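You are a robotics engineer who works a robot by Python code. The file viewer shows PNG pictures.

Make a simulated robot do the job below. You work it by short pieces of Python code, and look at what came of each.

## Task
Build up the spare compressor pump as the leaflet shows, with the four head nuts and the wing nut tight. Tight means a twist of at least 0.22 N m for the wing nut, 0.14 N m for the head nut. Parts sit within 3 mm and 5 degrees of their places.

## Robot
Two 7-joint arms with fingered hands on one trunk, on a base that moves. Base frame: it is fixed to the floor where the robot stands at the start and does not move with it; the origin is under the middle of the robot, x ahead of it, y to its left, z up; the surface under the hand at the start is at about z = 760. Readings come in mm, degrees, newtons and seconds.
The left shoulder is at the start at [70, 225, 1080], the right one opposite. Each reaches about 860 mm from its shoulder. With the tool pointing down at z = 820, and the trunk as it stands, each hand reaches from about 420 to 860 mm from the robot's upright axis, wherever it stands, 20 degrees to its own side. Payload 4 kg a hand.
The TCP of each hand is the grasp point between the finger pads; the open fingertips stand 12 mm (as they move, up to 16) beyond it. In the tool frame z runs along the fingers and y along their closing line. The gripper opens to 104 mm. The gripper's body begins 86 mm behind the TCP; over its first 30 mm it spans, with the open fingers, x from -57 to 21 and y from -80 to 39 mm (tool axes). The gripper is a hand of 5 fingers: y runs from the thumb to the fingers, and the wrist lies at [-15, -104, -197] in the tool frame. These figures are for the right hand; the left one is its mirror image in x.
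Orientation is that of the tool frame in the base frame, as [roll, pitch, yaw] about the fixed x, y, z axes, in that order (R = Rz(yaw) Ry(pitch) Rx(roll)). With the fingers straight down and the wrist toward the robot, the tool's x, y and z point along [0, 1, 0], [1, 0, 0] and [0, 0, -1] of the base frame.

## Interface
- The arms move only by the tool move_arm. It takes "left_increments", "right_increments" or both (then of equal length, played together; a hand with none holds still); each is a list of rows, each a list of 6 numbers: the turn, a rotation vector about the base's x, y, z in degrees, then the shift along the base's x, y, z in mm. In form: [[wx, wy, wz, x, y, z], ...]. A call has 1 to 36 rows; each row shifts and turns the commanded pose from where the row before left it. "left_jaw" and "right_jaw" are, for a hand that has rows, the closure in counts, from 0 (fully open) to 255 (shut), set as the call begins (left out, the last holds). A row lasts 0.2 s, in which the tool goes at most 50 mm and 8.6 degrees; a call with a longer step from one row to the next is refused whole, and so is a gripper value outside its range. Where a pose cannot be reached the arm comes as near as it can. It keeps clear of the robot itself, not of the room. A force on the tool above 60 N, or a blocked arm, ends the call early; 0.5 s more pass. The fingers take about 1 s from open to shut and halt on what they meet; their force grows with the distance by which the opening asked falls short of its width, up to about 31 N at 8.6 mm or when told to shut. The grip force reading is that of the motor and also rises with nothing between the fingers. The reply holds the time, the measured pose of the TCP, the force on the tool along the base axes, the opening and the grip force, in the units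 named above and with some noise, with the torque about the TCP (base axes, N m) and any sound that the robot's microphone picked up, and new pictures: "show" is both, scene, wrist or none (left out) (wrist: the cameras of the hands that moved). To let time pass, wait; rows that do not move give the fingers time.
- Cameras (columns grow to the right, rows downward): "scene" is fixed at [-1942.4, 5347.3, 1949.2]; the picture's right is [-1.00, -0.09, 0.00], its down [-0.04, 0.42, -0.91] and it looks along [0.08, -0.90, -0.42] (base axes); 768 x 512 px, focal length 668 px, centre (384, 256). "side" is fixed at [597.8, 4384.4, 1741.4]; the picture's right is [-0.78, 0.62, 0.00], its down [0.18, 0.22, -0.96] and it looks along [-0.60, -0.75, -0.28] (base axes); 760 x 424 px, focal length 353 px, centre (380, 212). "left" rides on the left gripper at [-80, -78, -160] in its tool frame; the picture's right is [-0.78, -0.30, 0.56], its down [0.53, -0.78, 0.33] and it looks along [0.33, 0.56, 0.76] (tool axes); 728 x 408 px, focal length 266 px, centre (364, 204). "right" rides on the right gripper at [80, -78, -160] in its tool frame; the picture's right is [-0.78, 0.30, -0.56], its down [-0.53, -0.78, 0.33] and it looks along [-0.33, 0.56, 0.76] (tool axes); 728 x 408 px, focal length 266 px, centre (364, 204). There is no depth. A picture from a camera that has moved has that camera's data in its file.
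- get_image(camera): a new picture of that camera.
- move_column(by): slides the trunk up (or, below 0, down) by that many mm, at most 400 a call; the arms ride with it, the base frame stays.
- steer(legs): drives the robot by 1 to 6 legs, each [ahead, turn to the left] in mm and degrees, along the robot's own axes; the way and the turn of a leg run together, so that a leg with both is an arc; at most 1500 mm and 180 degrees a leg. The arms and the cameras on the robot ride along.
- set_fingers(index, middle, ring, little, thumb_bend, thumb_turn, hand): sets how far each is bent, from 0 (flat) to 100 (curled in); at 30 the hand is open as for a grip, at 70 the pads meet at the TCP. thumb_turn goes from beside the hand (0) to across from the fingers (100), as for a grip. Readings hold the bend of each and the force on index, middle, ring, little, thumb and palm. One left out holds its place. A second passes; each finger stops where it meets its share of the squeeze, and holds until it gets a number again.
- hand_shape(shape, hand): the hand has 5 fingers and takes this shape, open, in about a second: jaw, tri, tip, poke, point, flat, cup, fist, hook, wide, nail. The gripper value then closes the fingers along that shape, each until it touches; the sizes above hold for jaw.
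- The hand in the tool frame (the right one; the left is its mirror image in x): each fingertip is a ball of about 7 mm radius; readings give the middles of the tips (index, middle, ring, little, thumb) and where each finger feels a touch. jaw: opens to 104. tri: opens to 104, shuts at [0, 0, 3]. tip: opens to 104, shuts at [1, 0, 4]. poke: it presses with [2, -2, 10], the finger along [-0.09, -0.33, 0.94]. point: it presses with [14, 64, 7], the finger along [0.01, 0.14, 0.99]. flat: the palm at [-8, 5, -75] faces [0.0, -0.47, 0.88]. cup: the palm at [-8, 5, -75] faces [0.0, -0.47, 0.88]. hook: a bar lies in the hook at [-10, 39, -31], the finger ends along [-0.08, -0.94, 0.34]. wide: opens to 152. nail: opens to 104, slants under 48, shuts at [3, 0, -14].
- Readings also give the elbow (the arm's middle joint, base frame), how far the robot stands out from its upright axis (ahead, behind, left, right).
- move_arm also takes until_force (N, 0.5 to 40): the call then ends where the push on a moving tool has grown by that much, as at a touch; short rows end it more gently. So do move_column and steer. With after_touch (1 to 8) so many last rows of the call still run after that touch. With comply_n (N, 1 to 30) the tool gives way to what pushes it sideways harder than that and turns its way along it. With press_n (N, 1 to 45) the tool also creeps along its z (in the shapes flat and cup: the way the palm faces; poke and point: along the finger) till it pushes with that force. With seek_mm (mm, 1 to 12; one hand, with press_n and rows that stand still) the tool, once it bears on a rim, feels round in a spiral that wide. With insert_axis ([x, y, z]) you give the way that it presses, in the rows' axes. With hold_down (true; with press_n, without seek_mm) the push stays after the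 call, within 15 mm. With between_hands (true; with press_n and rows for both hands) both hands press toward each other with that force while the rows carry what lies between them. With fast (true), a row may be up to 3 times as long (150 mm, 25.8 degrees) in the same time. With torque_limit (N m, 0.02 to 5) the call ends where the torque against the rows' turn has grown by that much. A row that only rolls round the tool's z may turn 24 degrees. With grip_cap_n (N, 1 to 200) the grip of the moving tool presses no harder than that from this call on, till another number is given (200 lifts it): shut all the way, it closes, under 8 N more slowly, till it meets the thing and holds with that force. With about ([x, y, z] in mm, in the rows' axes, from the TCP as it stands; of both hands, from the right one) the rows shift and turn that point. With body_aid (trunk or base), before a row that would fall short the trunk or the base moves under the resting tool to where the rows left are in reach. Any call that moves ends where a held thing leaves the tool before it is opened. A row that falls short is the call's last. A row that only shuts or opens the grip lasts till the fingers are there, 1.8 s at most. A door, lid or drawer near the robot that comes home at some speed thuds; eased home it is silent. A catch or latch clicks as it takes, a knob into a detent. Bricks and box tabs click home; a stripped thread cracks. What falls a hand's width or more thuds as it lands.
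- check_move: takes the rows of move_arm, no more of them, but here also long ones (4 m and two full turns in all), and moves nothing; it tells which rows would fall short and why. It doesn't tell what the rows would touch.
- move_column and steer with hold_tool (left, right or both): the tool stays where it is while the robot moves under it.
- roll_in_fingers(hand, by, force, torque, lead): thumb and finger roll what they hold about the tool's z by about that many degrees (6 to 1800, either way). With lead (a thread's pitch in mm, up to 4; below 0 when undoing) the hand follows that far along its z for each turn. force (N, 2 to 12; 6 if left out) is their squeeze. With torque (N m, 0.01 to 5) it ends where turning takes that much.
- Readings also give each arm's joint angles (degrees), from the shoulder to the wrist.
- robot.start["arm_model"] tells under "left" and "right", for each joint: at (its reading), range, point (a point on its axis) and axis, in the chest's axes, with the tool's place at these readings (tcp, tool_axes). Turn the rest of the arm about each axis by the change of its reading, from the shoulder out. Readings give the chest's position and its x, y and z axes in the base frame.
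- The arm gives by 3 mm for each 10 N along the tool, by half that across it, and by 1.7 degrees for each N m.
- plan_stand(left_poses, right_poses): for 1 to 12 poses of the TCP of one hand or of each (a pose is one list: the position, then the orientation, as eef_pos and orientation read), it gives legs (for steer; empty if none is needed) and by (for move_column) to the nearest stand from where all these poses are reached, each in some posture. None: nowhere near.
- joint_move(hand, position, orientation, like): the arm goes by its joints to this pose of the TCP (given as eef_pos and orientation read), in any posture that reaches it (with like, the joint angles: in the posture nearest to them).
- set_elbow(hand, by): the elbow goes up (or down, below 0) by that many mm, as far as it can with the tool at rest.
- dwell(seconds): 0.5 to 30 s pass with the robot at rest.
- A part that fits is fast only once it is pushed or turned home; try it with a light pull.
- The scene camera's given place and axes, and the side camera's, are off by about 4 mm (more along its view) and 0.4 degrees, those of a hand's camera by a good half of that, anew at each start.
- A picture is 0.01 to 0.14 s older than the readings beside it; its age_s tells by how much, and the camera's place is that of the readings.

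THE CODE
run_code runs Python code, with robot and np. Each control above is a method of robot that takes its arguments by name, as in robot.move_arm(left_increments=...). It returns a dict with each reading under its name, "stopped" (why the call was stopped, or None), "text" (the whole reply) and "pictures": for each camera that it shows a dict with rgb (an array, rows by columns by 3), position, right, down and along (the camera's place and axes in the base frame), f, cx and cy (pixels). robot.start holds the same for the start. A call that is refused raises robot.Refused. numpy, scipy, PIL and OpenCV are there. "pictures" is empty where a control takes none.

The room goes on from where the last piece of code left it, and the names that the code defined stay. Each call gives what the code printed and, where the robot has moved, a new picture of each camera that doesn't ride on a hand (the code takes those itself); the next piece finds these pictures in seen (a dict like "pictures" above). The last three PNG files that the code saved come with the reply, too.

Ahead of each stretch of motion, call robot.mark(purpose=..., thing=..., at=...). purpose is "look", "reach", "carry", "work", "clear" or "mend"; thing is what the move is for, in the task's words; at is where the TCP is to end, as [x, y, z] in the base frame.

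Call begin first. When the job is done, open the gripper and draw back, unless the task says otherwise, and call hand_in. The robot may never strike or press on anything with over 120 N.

Request:
begin()

```text
The code runs in /workdir/runs/start0.
time: 0.0
left_eef_pos: [498.9, -99.1, 1163.7]
left_orientation: [-180.0, 0.0, 90.0]
left_contact_force: [-0.2, 0.4, 0.6]
left_torque: [-0.02, 0.03, -0.02]
left_grip_width: 103.6
left_grip_force: 0.1
left_shape: jaw
left_bend: [30.0, 30.0, 30.0, 30.0, 30.0, 97.0]
left_finger forces: [0.0, 0.0, 0.0, 0.0, 0.1, 0.0]
left_fingertips: [[-5.3, 58.5, 3.1], [10.8, 59.1, 4.4], [28.3, 60.4, -0.2], [44.0, 57.7, -19.3], [0.0, -59.2, 2.6]]
left_joint angles: [124.7, 0.5, -81.5, 76.0, -94.3, 97.7, -105.0]
left_elbow: [341.3, 210.4, 1267.5]
right_eef_pos: [406.1, -447.0, 1101.7]
right_orientation: [179.9, 0.0, 90.1]
right_contact_force: [-0.3, -0.1, 0.1]
right_torque: [-0.01, -0.01, -0.03]
right_grip_width: 103.5
right_grip_force: 0.0
right_shape: jaw
right_bend: [30.0, 30.0, 30.0, 30.0, 30.0, 97.0]
right_finger forces: [0.0, 0.1, 0.0, 0.0, 0.1, 0.0]
right_fingertips: [[6.1, 58.0, 3.3], [-10.7, 58.3, 4.1], [-27.3, 58.6, 0.4], [-42.8, 57.1, -18.9], [0.0, -59.0, 2.1]]
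right_joint angles: [33.2, 112.9, -7.2, 110.5, 108.4, -72.1, 16.9]
right_elbow: [18.3, -527.2, 1196.1]
trunk travel left (down, up): [-575.0, 365.0]
robot x, y, heading: [1.1, 2.1, -0.1]
stands out: [575.0, 270.0, 308.0, 603.0]
chest position: [-0.5, -0.7, 1079.5]
chest axes: [[1.0, 0.0, -0.0001], [0.0, 1.0, 0.0002], [0.0001, -0.0002, 1.0]]
at 0 s; pictures: scene, side
```

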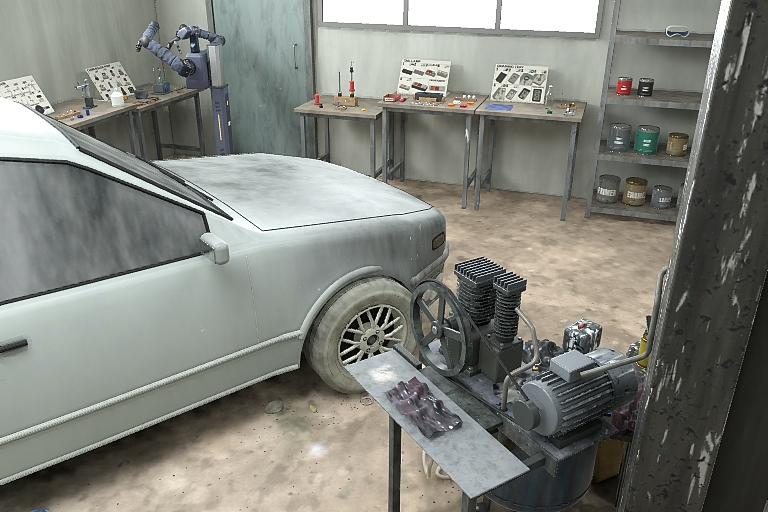

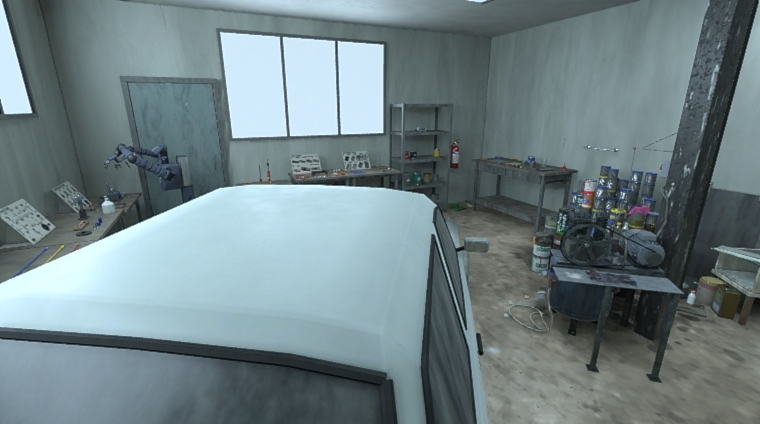

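```python
from PIL import Image
import json
print(robot.start.keys())
print(robot.start['arm_model'])
def sv(p,name,scale=1,box=None):
    im=Image.fromarray(p['rgb'] if isinstance(p,dict) else p)
    if box: im=im.crop(box)
    if scale!=1: im=im.resize((int(im.width*scale),int(im.height*scale)),Image.LANCZOS)
    im.save(name)
def gi(c):
    r=robot.get_image(camera=c)
    return r['pictures'][c]
L0=gi('left');R0=gi('right')
for p in (L0,R0): print({k:v for k,v in p.items() if k!='rgb'})
sv(L0,'l.png',2);sv(R0,'r.png',2)
sv(robot.start['pictures']['scene'],'s.png',5,(0,0,260,180))
```

```text
dict_keys(['stopped', 'text', 'time', 'left_eef_pos', 'left_orientation', 'left_contact_force', 'left_torque', 'left_grip_width', 'left_grip_force', 'left_shape', 'left_bend', 'left_finger forces', 'left_fingertips', 'left_joint angles', 'left_elbow', 'right_eef_pos', 'right_orientation', 'right_contact_force', 'right_torque', 'right_grip_width', 'right_grip_force', 'right_shape', 'right_bend', 'right_finger forces', 'right_fingertips', 'right_joint angles', 'right_elbow', 'trunk travel left (down, up)', 'robot x, y, heading', 'stands out', 'chest position', 'chest axes', 'pictures', 'arm_model'])
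{'left': {'at': [124.69, 0.53, -81.5, 76.01, -94.33, 97.66, -104.97], 'range': [[-66.0, 170.0], [-23.0, 147.0], [-147.0, 147.0], [2.0, 144.0], [-164.0, 164.0], [-115.0, 115.0], [-172.0, 172.0]], 'point': [[69.8, 155.2, 0.0], [69.8, 225.2, 0.0], [151.2, 226.2, 56.4], [339.6, 208.6, 190.4], [368.3, 118.6, 226.7], [394.6, -83.2, 281.7], [427.7, -83.2, 237.7]], 'axis': [[0.0, -1.0, 0.0002], [-0.5692, 0.0002, 0.8222], [-0.8222, -0.0094, -0.5692], [0.5641, -0.1479, -0.8124], [-0.1245, 0.9573, -0.2608], [0.7713, 0.2587, 0.5815], [-0.602, 0.0001, 0.7985]], 'slides': [False, False, False, False, False, False, False], 'tcp': [499.0, -98.3, 84.4], 'tool_axes': [[-0.0003, 1.0, -0.0003], [1.0, 0.0003, 0.0002], [0.0002, -0.0003, -1.0]]}, 'right': {'at': [33.17, 112.92, -7.24, 110.52, 108.38, -72.13, 16.93], 'range': [[-66.0, 170.0], [-23.0, 147.0], [-147.0, 147.0], [2.0, 144.0], [-164.0, 164.0], [-115.0, 115.0], [-172.0, 172.0]], 'point': [[69.8, -154.8, 0.1], [69.8, -224.8, 0.1], [48.7, -315.9, 32.4], [17.4, -529.7, 116.7], [110.1, -519.8, 156.0], [302.3, -461.4, 219.9], [335.4, -461.4, 175.9]], 'axis': [[0.0, -1.0, 0.0002], [-0.8369, -0.0001, -0.5473], [-0.2131, -0.921, 0.3261], [-0.3945, 0.3865, 0.8337], [0.9118, 0.277, 0.3031], [0.2324, -0.9567, 0.1753], [0.602, -0.0001, -0.7985]], 'slides': [False, False, False, False, False, False, False], 'tcp': [406.8, -446.4, 22.6], 'tool_axes': [[0.0001, 1.0, 0.0], [1.0, -0.0001, 0.0002], [0.0002, 0.0, -1.0]]}}
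{'position': array([ 422.5, -180.8, 1325.5]), 'right': array([-0.2947, -0.7766, -0.5568]), 'down': array([-0.7772,  0.5338, -0.333 ]), 'along': array([ 0.5558,  0.3347, -0.761 ]), 'f': 266.1, 'cx': 364.0, 'cy': 204.0, 'age_s': 0.114}
{'position': array([ 330.5, -367.2, 1261.4]), 'right': array([ 0.2961, -0.7759,  0.5571]), 'down': array([-0.7774, -0.5347, -0.3314]), 'along': array([ 0.555 , -0.335 , -0.7615]), 'f': 266.1, 'cx': 364.0, 'cy': 204.0, 'age_s': 0.099}
at 0 s; pictures: l.png, r.png, s.png
```

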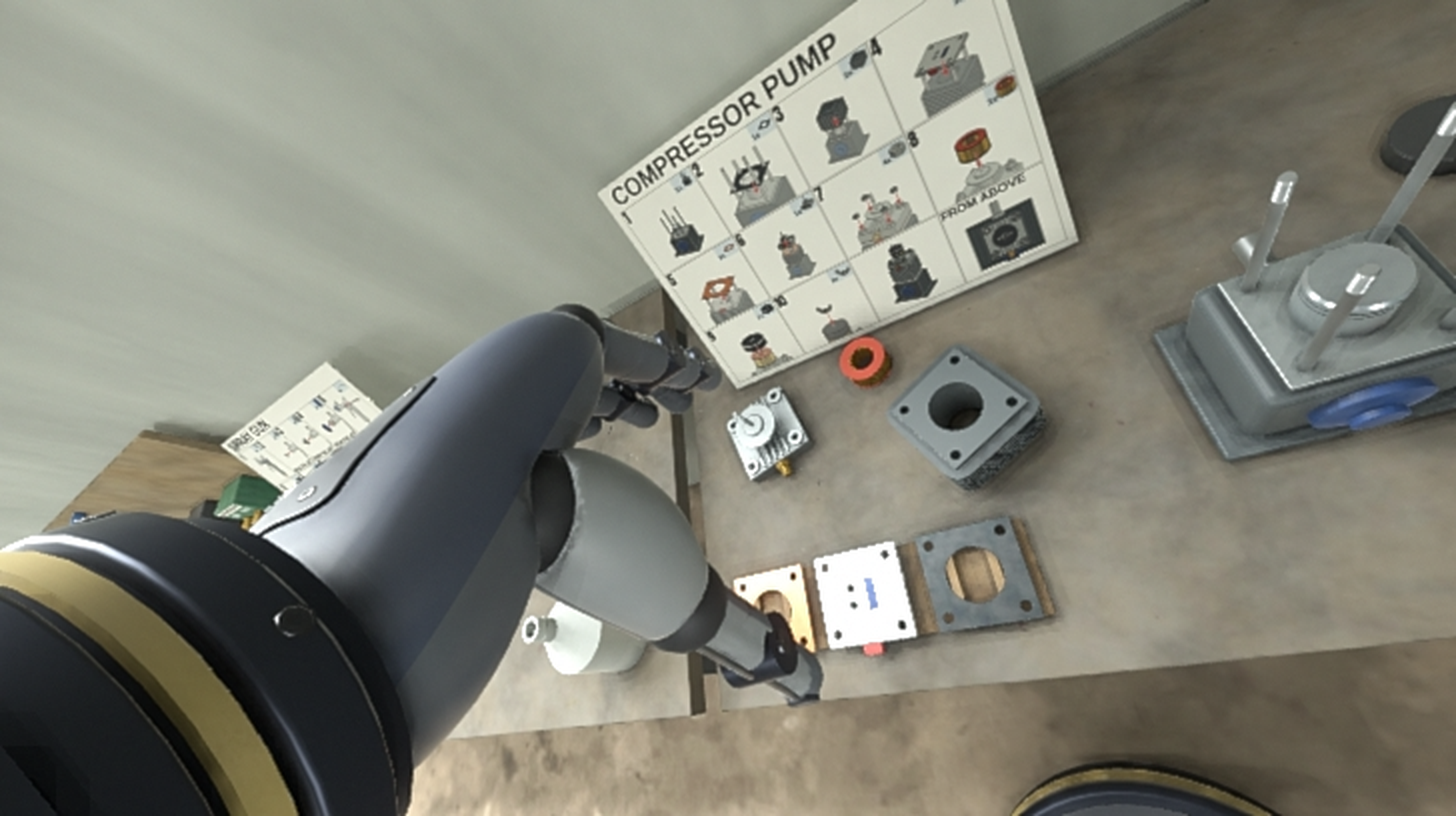

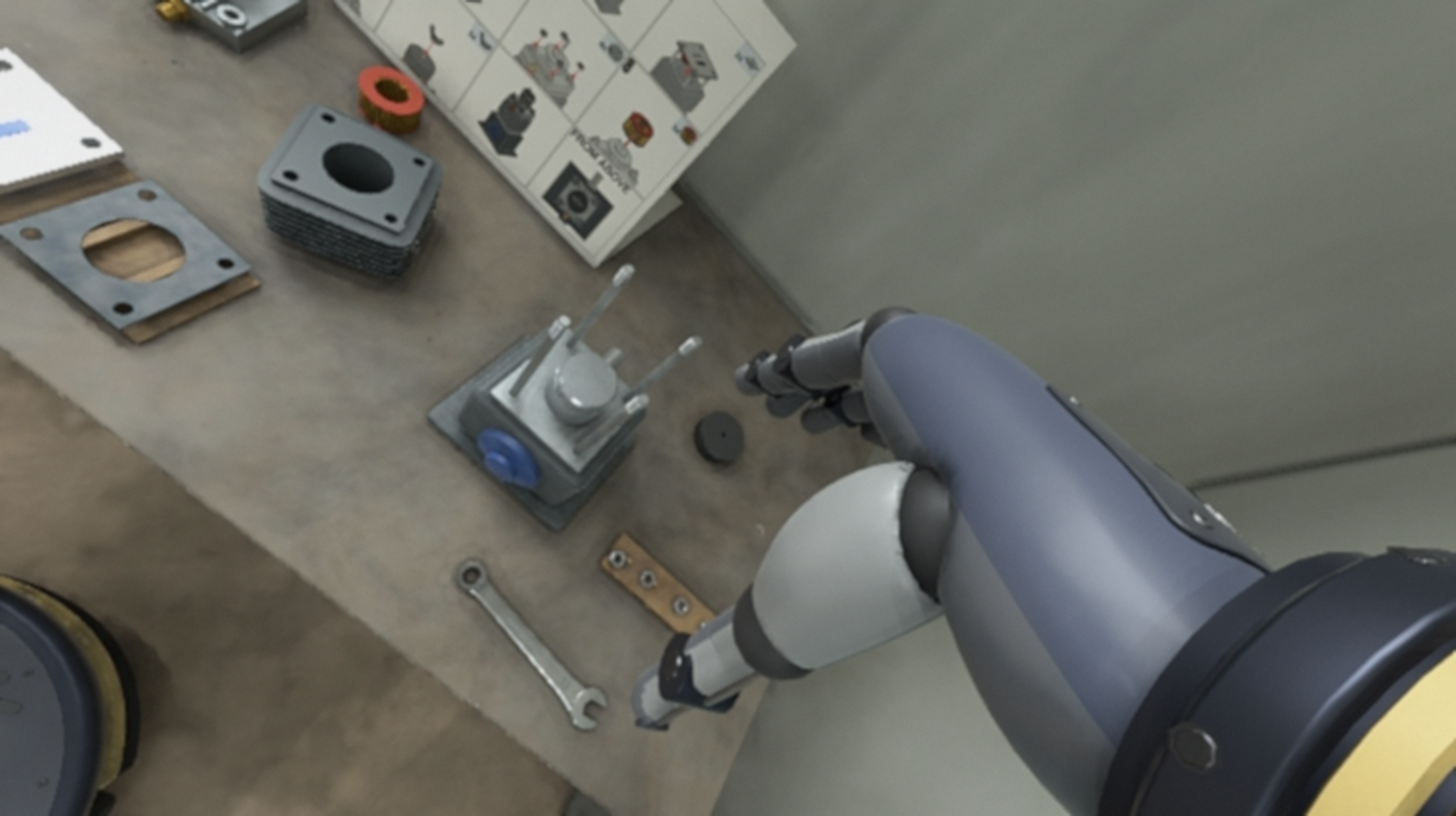

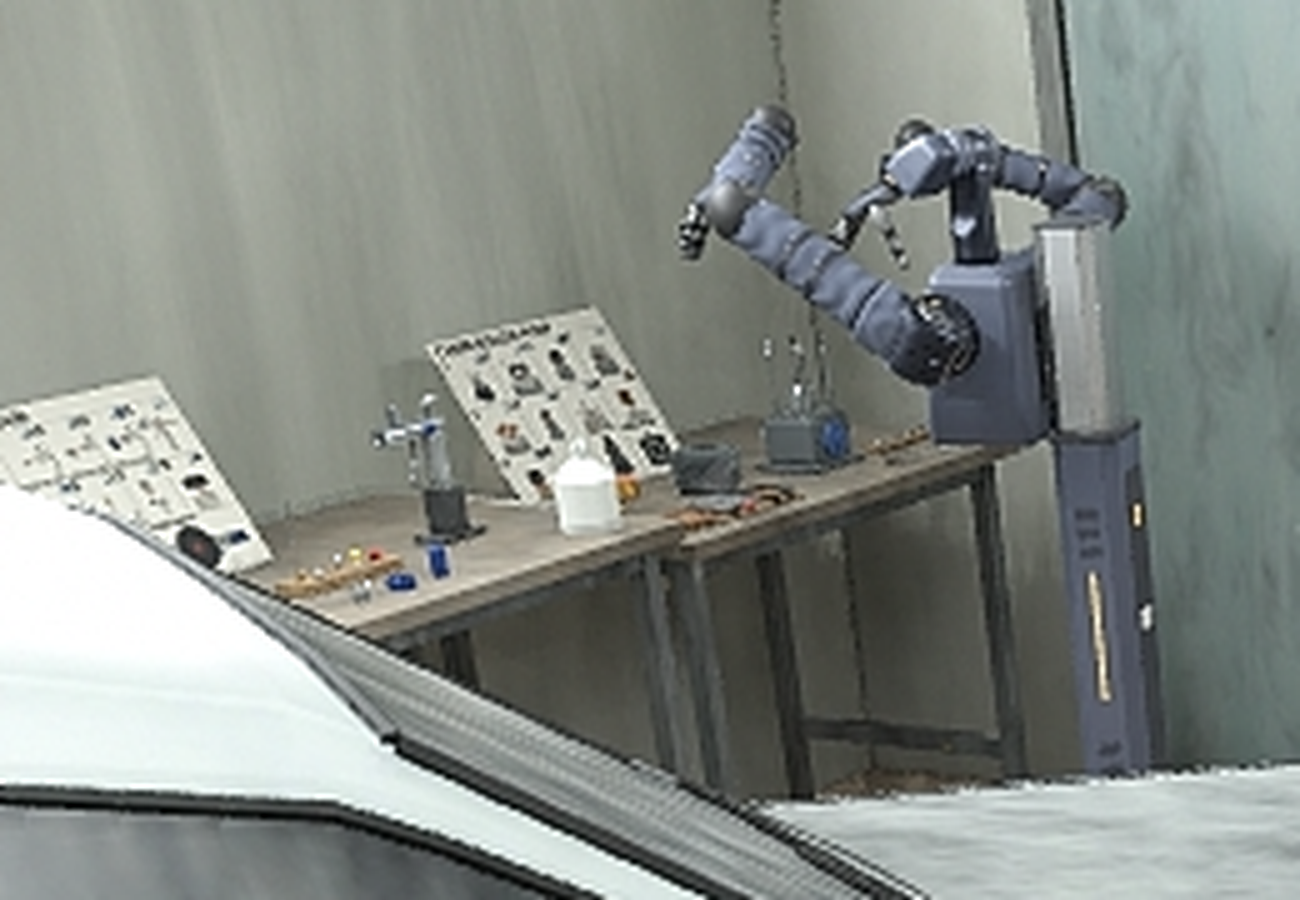

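```python
import cv2
def avg(c,n=8):
    ps=[gi(c) for _ in range(n)]
    p=dict(ps[-1]); p['rgb']=np.clip(np.mean([q['rgb'].astype(float) for q in ps],0)+.5,0,255).astype(np.uint8)
    for k in ('position','right','down','along'): p[k]=np.mean([q[k] for q in ps],0)
    return p
L0=avg('left');R0=avg('right')
def ray(p,u,v):
    d=p['along']+p['right']*(u-p['cx'])/p['f']+p['down']*(v-p['cy'])/p['f']
    return d/np.linalg.norm(d)
def onz(p,u,v,z):
    d=ray(p,u,v); return p['position']+d*(z-p['position'][2])/d[2]
def proj(p,X):
    X=np.asarray(X,float)-p['position']
    w=X@p['along']
    return np.stack([p['cx']+p['f']*(X@p['right'])/w,p['cy']+p['f']*(X@p['down'])/w],-1)
def tri(*obs):
    A=np.zeros((3,3));b=np.zeros(3)
    for p,u,v in obs:
        d=ray(p,u,v);M=np.eye(3)-np.outer(d,d);A+=M;b+=M@p['position']
    X=np.linalg.solve(A,b)
    return X,[np.round(proj(p,X)-[u,v],1) for p,u,v in obs]
sv(L0,'l.png',6,(290,0,550,200))
sv(R0,'r.png',6,(160,0,410,140))
sv(L0,'l2.png',6,(350,150,560,350))
```

```text
at 0 s; pictures: l.png, r.png, l2.png
```

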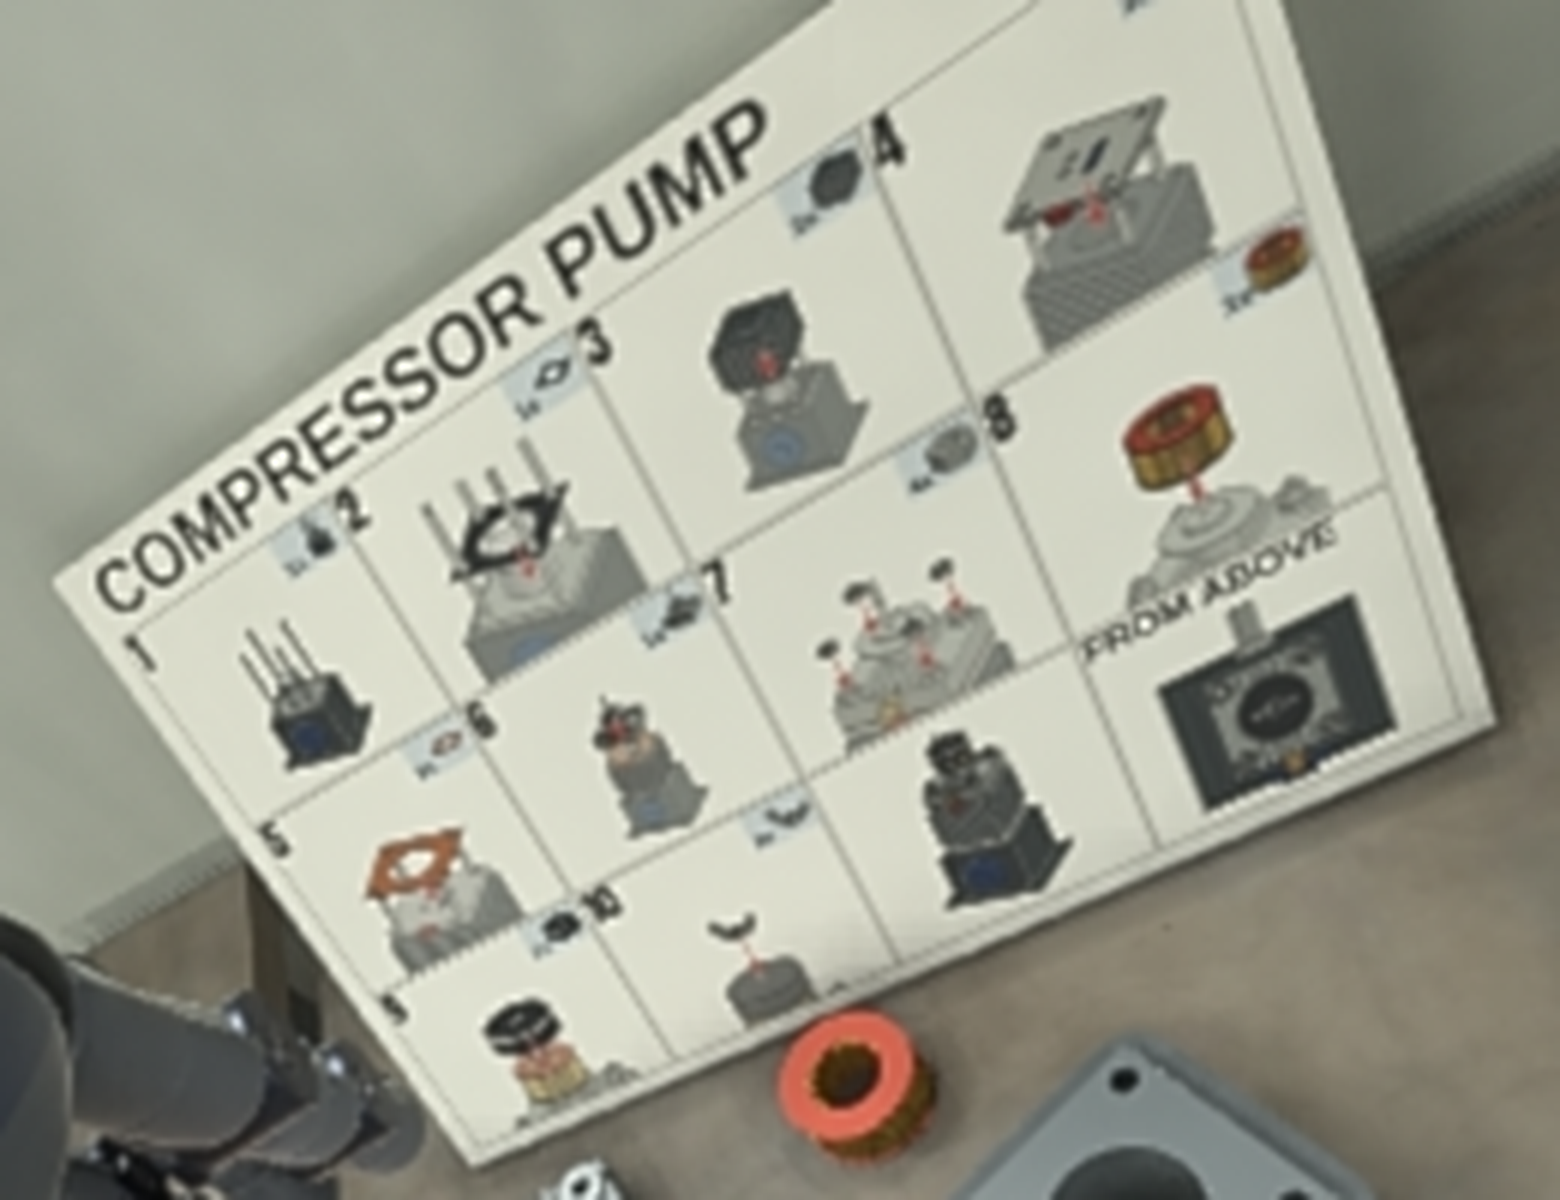

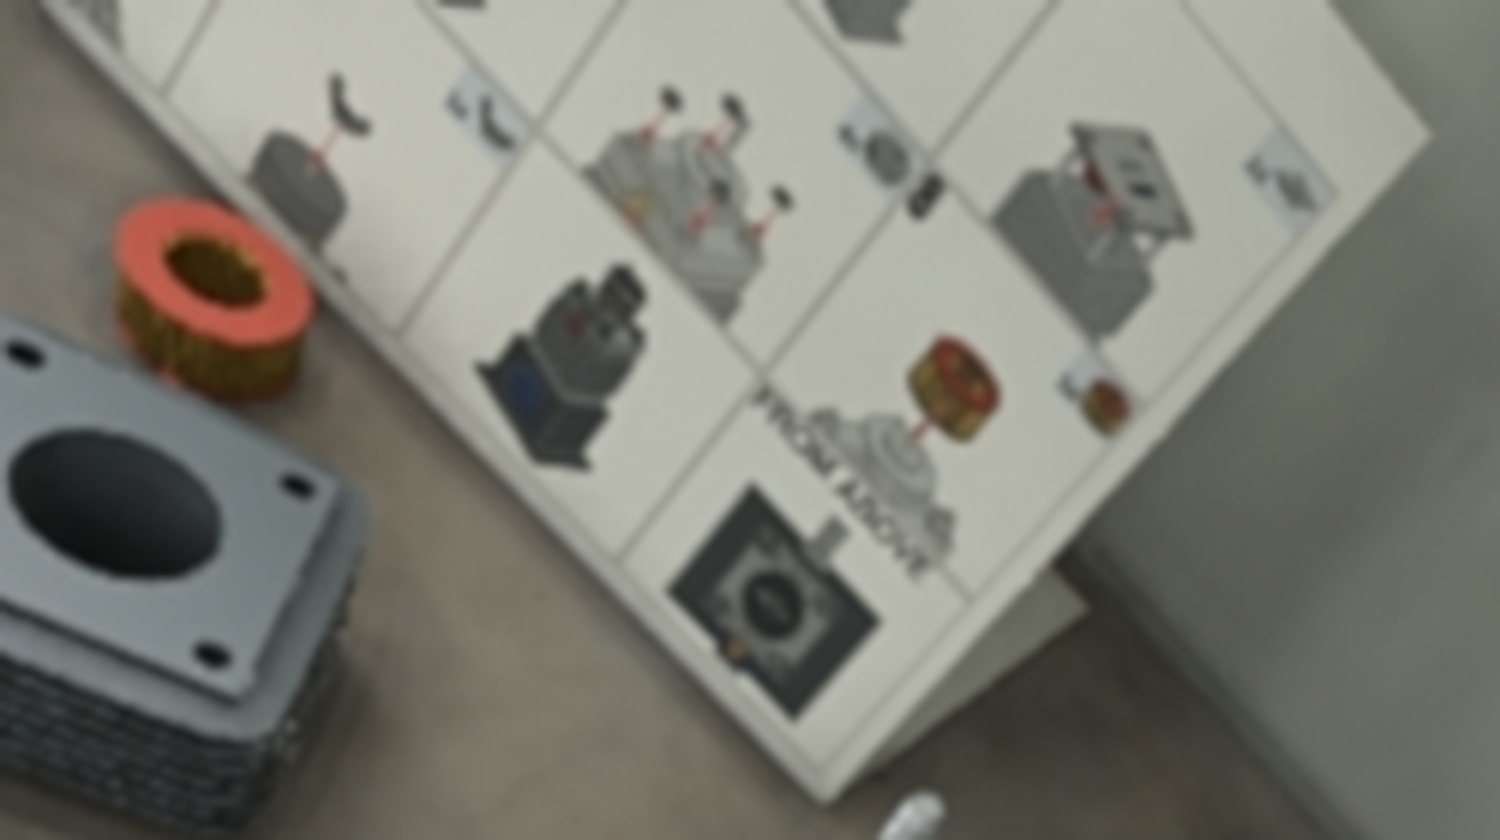

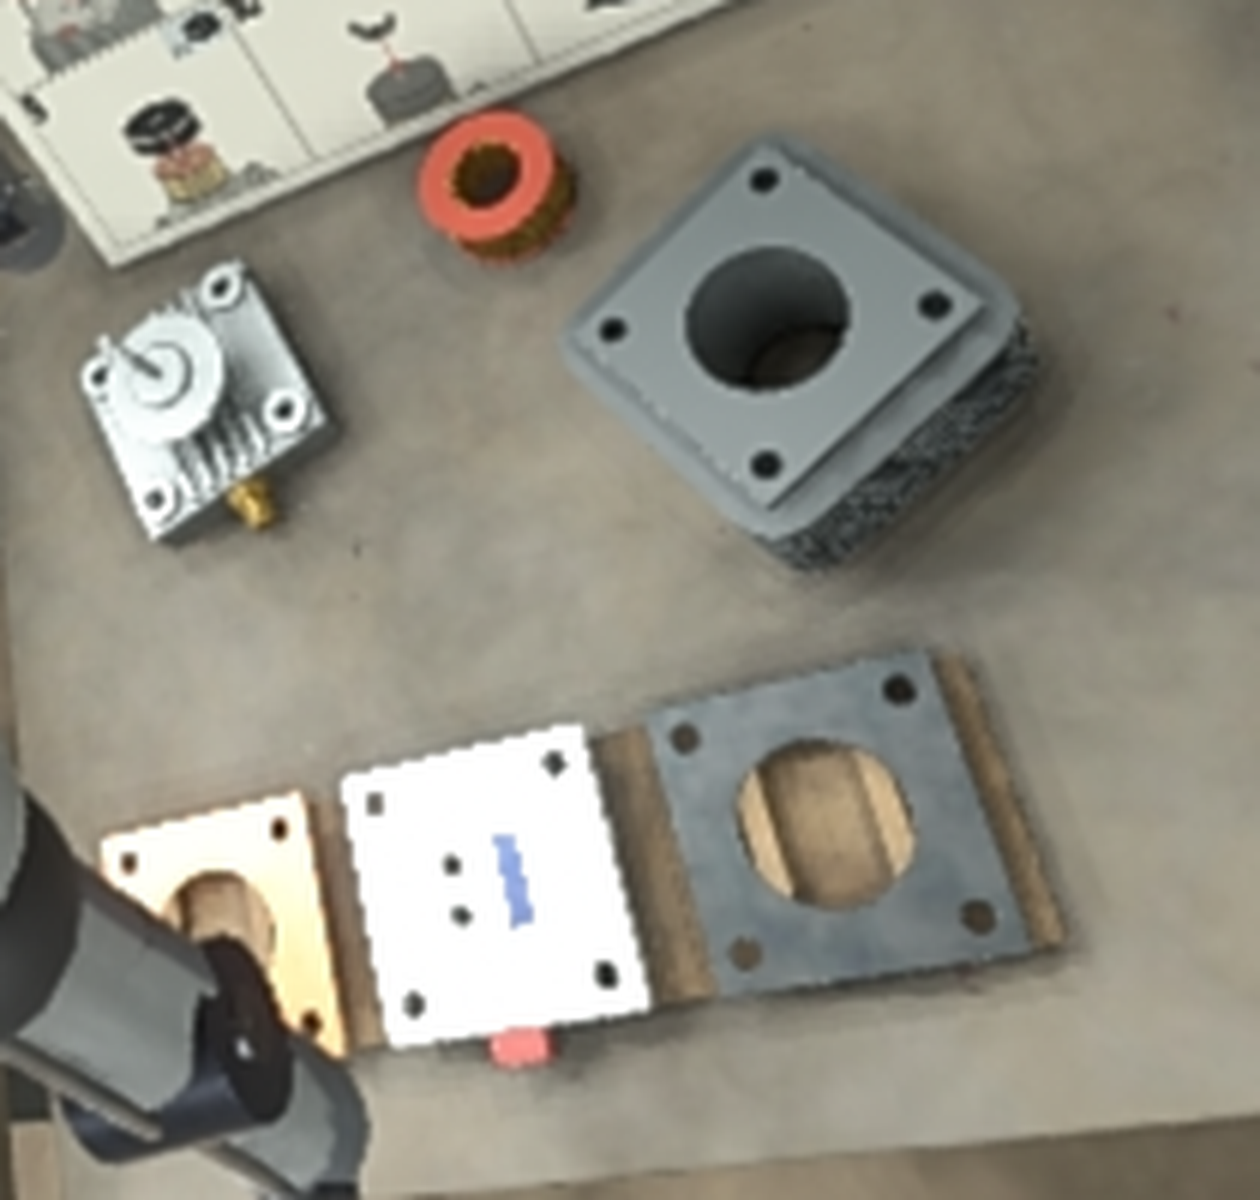

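```python
from PIL import ImageDraw
def zoom(p,box,scale,name,grid=10,pts=None):
    im=Image.fromarray(p['rgb']).crop(box); im=im.resize((im.width*scale,im.height*scale),Image.BICUBIC)
    d=ImageDraw.Draw(im)
    if grid:
        for u in range((box[0]//grid+1)*grid,box[2],grid):
            x=(u-box[0]+.5)*scale; d.line([x,0,x,8],fill='yellow'); d.text((x+2,8),str(u),fill='yellow')
        for v in range((box[1]//grid+1)*grid,box[3],grid):
            y=(v-box[1]+.5)*scale; d.line([0,y,8,y],fill='yellow'); d.text((10,y-4),str(v),fill='yellow')
    if pts is not None:
        for u,v in np.reshape(pts,(-1,2)):
            x=(u-box[0])*scale;y=(v-box[1])*scale
            d.line([x-5,y,x+5,y],fill='red');d.line([x,y-5,x,y+5],fill='red')
    im.save(name)
zoom(L0,(568,40,728,240),6,'l.png')
zoom(R0,(200,120,400,380),5,'r.png')
zoom(R0,(0,0,230,180),6,'r2.png')
```

```text
at 0 s; pictures: l.png, r.png, r2.png
```

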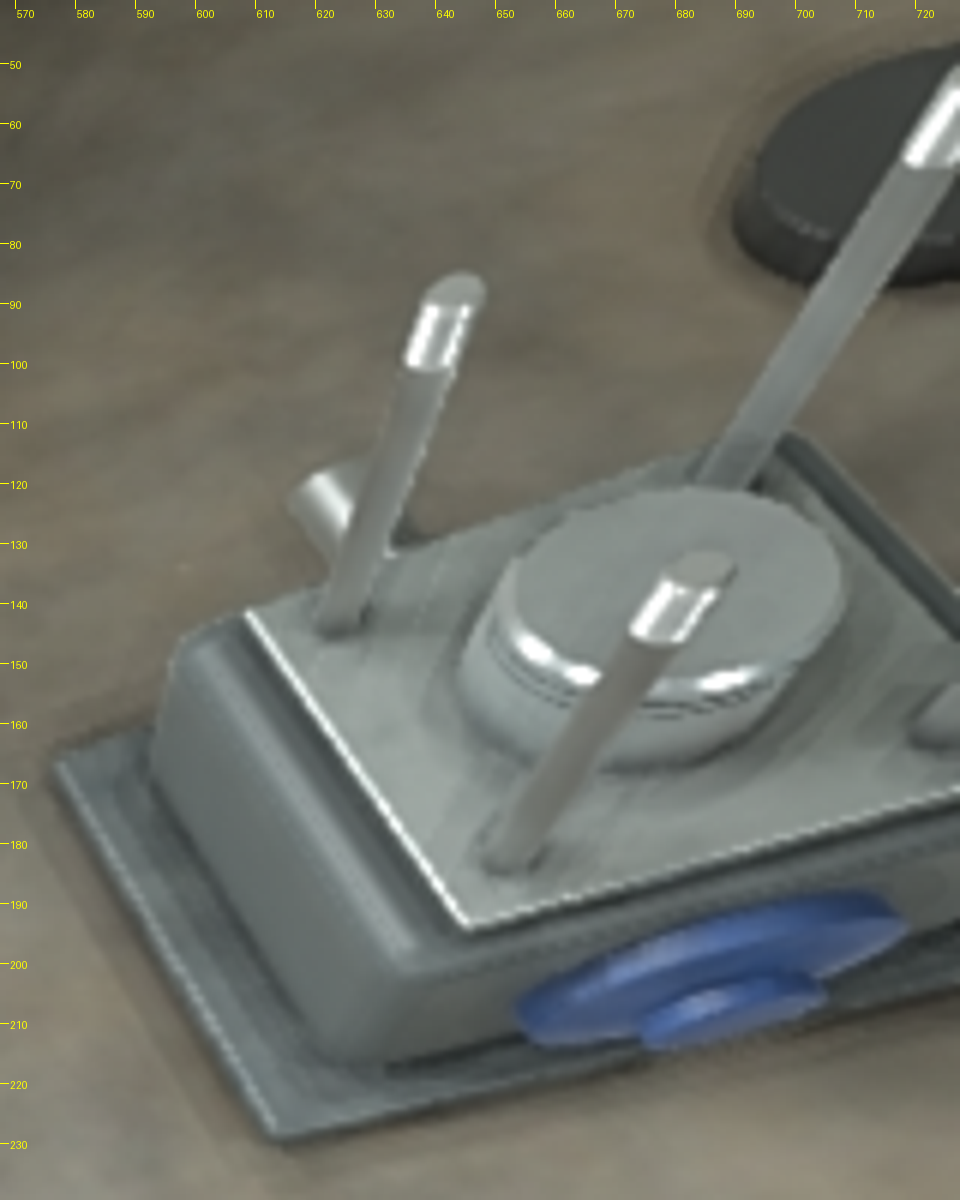

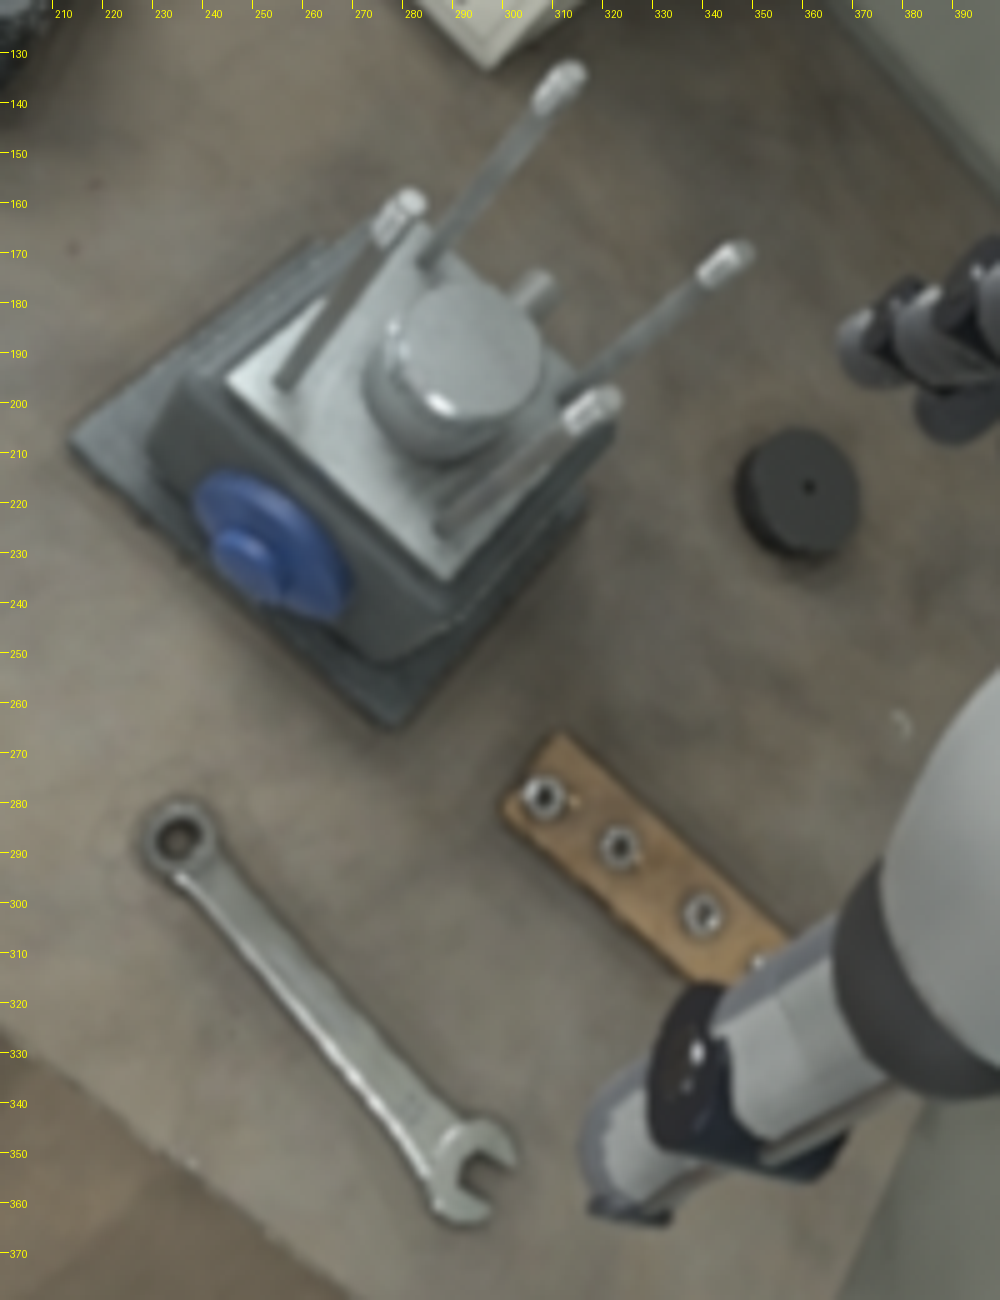

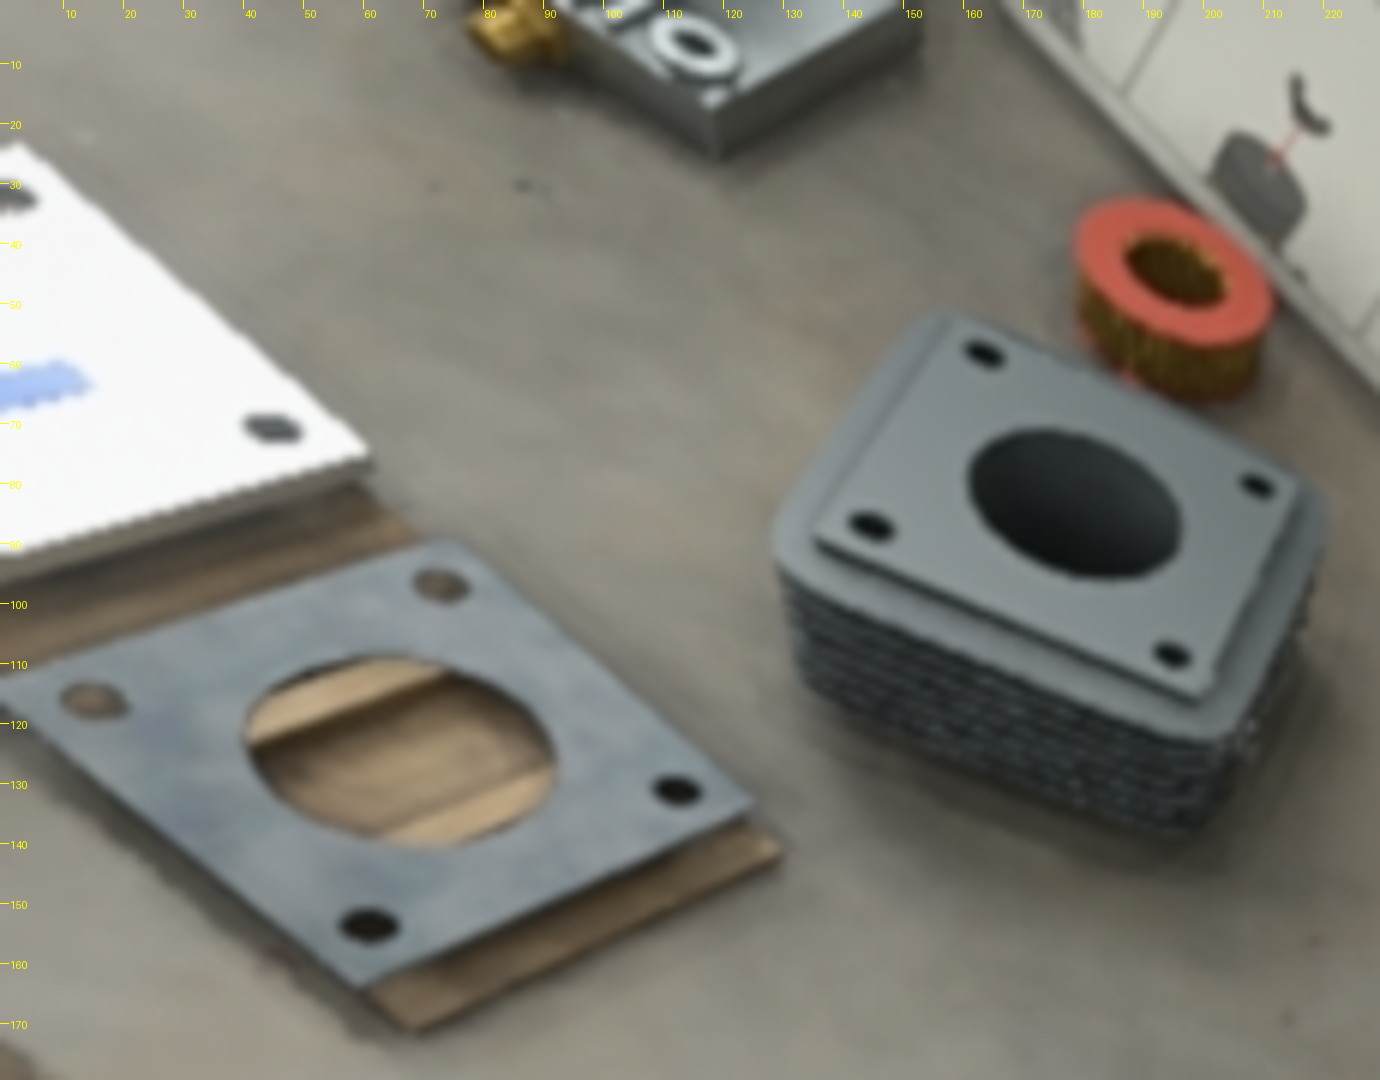

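```python
np.set_printoptions(precision=1,suppress=True,linewidth=150)
def Z(box,s): return lambda x,y:(box[0]+x/s,box[1]+y/s)
la=Z((568,40),6);lb=Z((350,150),6);ra=Z((200,120),5);rb=Z((0,0),6)
pairs={'studFLtop':(la(456,290),ra(570,73)),'studFLbase':(la(340,625),ra(428,262)),
'studNLtop':(la(700,568),ra(411,203)),'studNLbase':(la(512,860),ra(285,383)),
'deckNL':(la(468,928),ra(226,378)),'deckFL':(la(245,612),ra(422,220)),'piston':(la(675,585),ra(468,350)),'baseNL':(la(280,1135),ra(70,438)),
'gFL':(lb(684,737),rb(441,585)),'gFR':(lb(899,689),rb(677,790)),'gNL':(lb(745,954),rb(94,701)),'gNR':(lb(978,916),rb(369,926)),
'cF':(lb(763,180),rb(1257,486)),'cR':(lb(935,304),rb(1171,655)),'cN':(lb(765,464),rb(872,526)),'cL':(lb(611,329),rb(984,353)),
'vFR':(lb(554,763),rb(272,428)),'vFL':(lb(375,803),rb(8,195)),'hNR':(lb(284,410),rb(694,44)),'filt':(lb(488,175),rb(1174,271)),'speck':(lb(357,549),rb(523,186)),'speck2':(lb(1174,314),rb(1288,1017))}
for k,(a,b) in pairs.items():
    X,e=tri((L0,*a),(R0,*b)); print(k,X,e)
def ortho(p,z,xr,yr,s=2,name=None,grid=50):
    xs=np.arange(xr[1],xr[0],-1/s);ys=np.arange(yr[1],yr[0],-1/s)
    Y,X=np.meshgrid(ys,xs)
    P=np.stack([X,Y,np.full_like(X,z)],-1)
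    uv=proj(p,P)-.5
    im=cv2.remap(p['rgb'],uv[...,0].astype(np.float32),uv[...,1].astype(np.float32),cv2.INTER_CUBIC)
    if name:
        I=Image.fromarray(im);d=ImageDraw.Draw(I)
        for x in range(int(np.ceil(xr[0]/grid))*grid,int(xr[1]),grid):
            r=(xr[1]-x)*s;d.line([0,r,10,r],fill='yellow');d.text((12,r-5),str(x),fill='yellow')
            for y in range(int(np.ceil(yr[0]/grid))*grid,int(yr[1]),grid):
                c=(yr[1]-y)*s; d.line([c-2,r,c+2,r],fill='yellow');d.line([c,r-2,c,r+2],fill='yellow')
        for y in range(int(np.ceil(yr[0]/grid))*grid,int(yr[1]),grid):
            c=(yr[1]-y)*s;d.line([c,0,c,10],fill='yellow');d.text((c-8,12),str(y),fill='yellow')
        I.save(name)
    return im
ortho(L0,765,(350,950),(-550,250),1.8,'l.png');ortho(R0,765,(350,950),(-850,-50),1.8,'r.png');
```

```text
studFLtop [ 590.1 -386.6  976. ] [array([-0.3,  2.2]), array([ 1.5, -0.7])]
studFLbase [ 589.5 -388.   855. ] [array([-0.1,  1.5]), array([ 1.1, -0.5])]
studNLtop [ 525.2 -371.5  975.6] [array([-0.2,  2.6]), array([ 1.9, -0.8])]
studNLbase [ 523.5 -372.   855.7] [array([0.1, 2.3]), array([ 1.8, -0.9])]
deckNL [ 515.1 -357.1  855.1] [array([0.1, 2.2]), array([ 1.8, -0.9])]
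deckFL [ 604.9 -378.9  851.9] [array([-0.1,  1.6]), array([ 1.2, -0.6])]
piston [ 548.2 -411.2  892.9] [array([-0.1,  3.2]), array([ 2.2, -1.1])]
baseNL [ 505.9 -325.4  768.8] [array([0.3, 2.2]), array([ 2., -1.])]
gFL [545.3 -85.8 779.7] [array([0.1, 1.9]), array([ 3.1, -0.7])]
gFR [ 530.2 -149.8  778.7] [array([0.2, 2. ]), array([ 2.8, -0.9])]
gNL [480.9 -70.5 779.9] [array([0.2, 2.2]), array([ 4. , -0.8])]
gNR [ 465.8 -134.4  778.5] [array([0.3, 2.5]), array([ 3.8, -1.1])]
cF [ 674.2 -201.6  833.7] [array([0.1, 1.4]), array([ 1.6, -0.5])]
cR [ 610.  -219.2  834. ] [array([0.1, 1.9]), array([ 2. , -0.7])]
cN [ 592.3 -155.3  834.9] [array([0.1, 1.8]), array([ 2.4, -0.7])]
cL [ 656.  -138.   835.5] [array([0.1, 1.5]), array([ 1.9, -0.5])]
vFR [554.5 -45.5 787.3] [array([0.1, 1.8]), array([ 3.3, -0.6])]
vFL [569.6  17.6 788.5] [array([0. , 1.6]), array([ 3.4, -0.3])]
hNR [720.  -12.4 791.6] [array([0. , 1.1]), array([ 1.7, -0.3])]
filt [ 757.6 -125.7  794.3] [array([0.1, 1.2]), array([ 1.4, -0.4])]
speck [664.2  -8.2 767.1] [array([0.1, 1.4]), array([ 2.4, -0.4])]
speck2 [ 603.1 -281.6  714.6] [array([1.2, 6.3]), array([ 6. , -3.2])]
at 0 s; pictures: l.png, r.png
```

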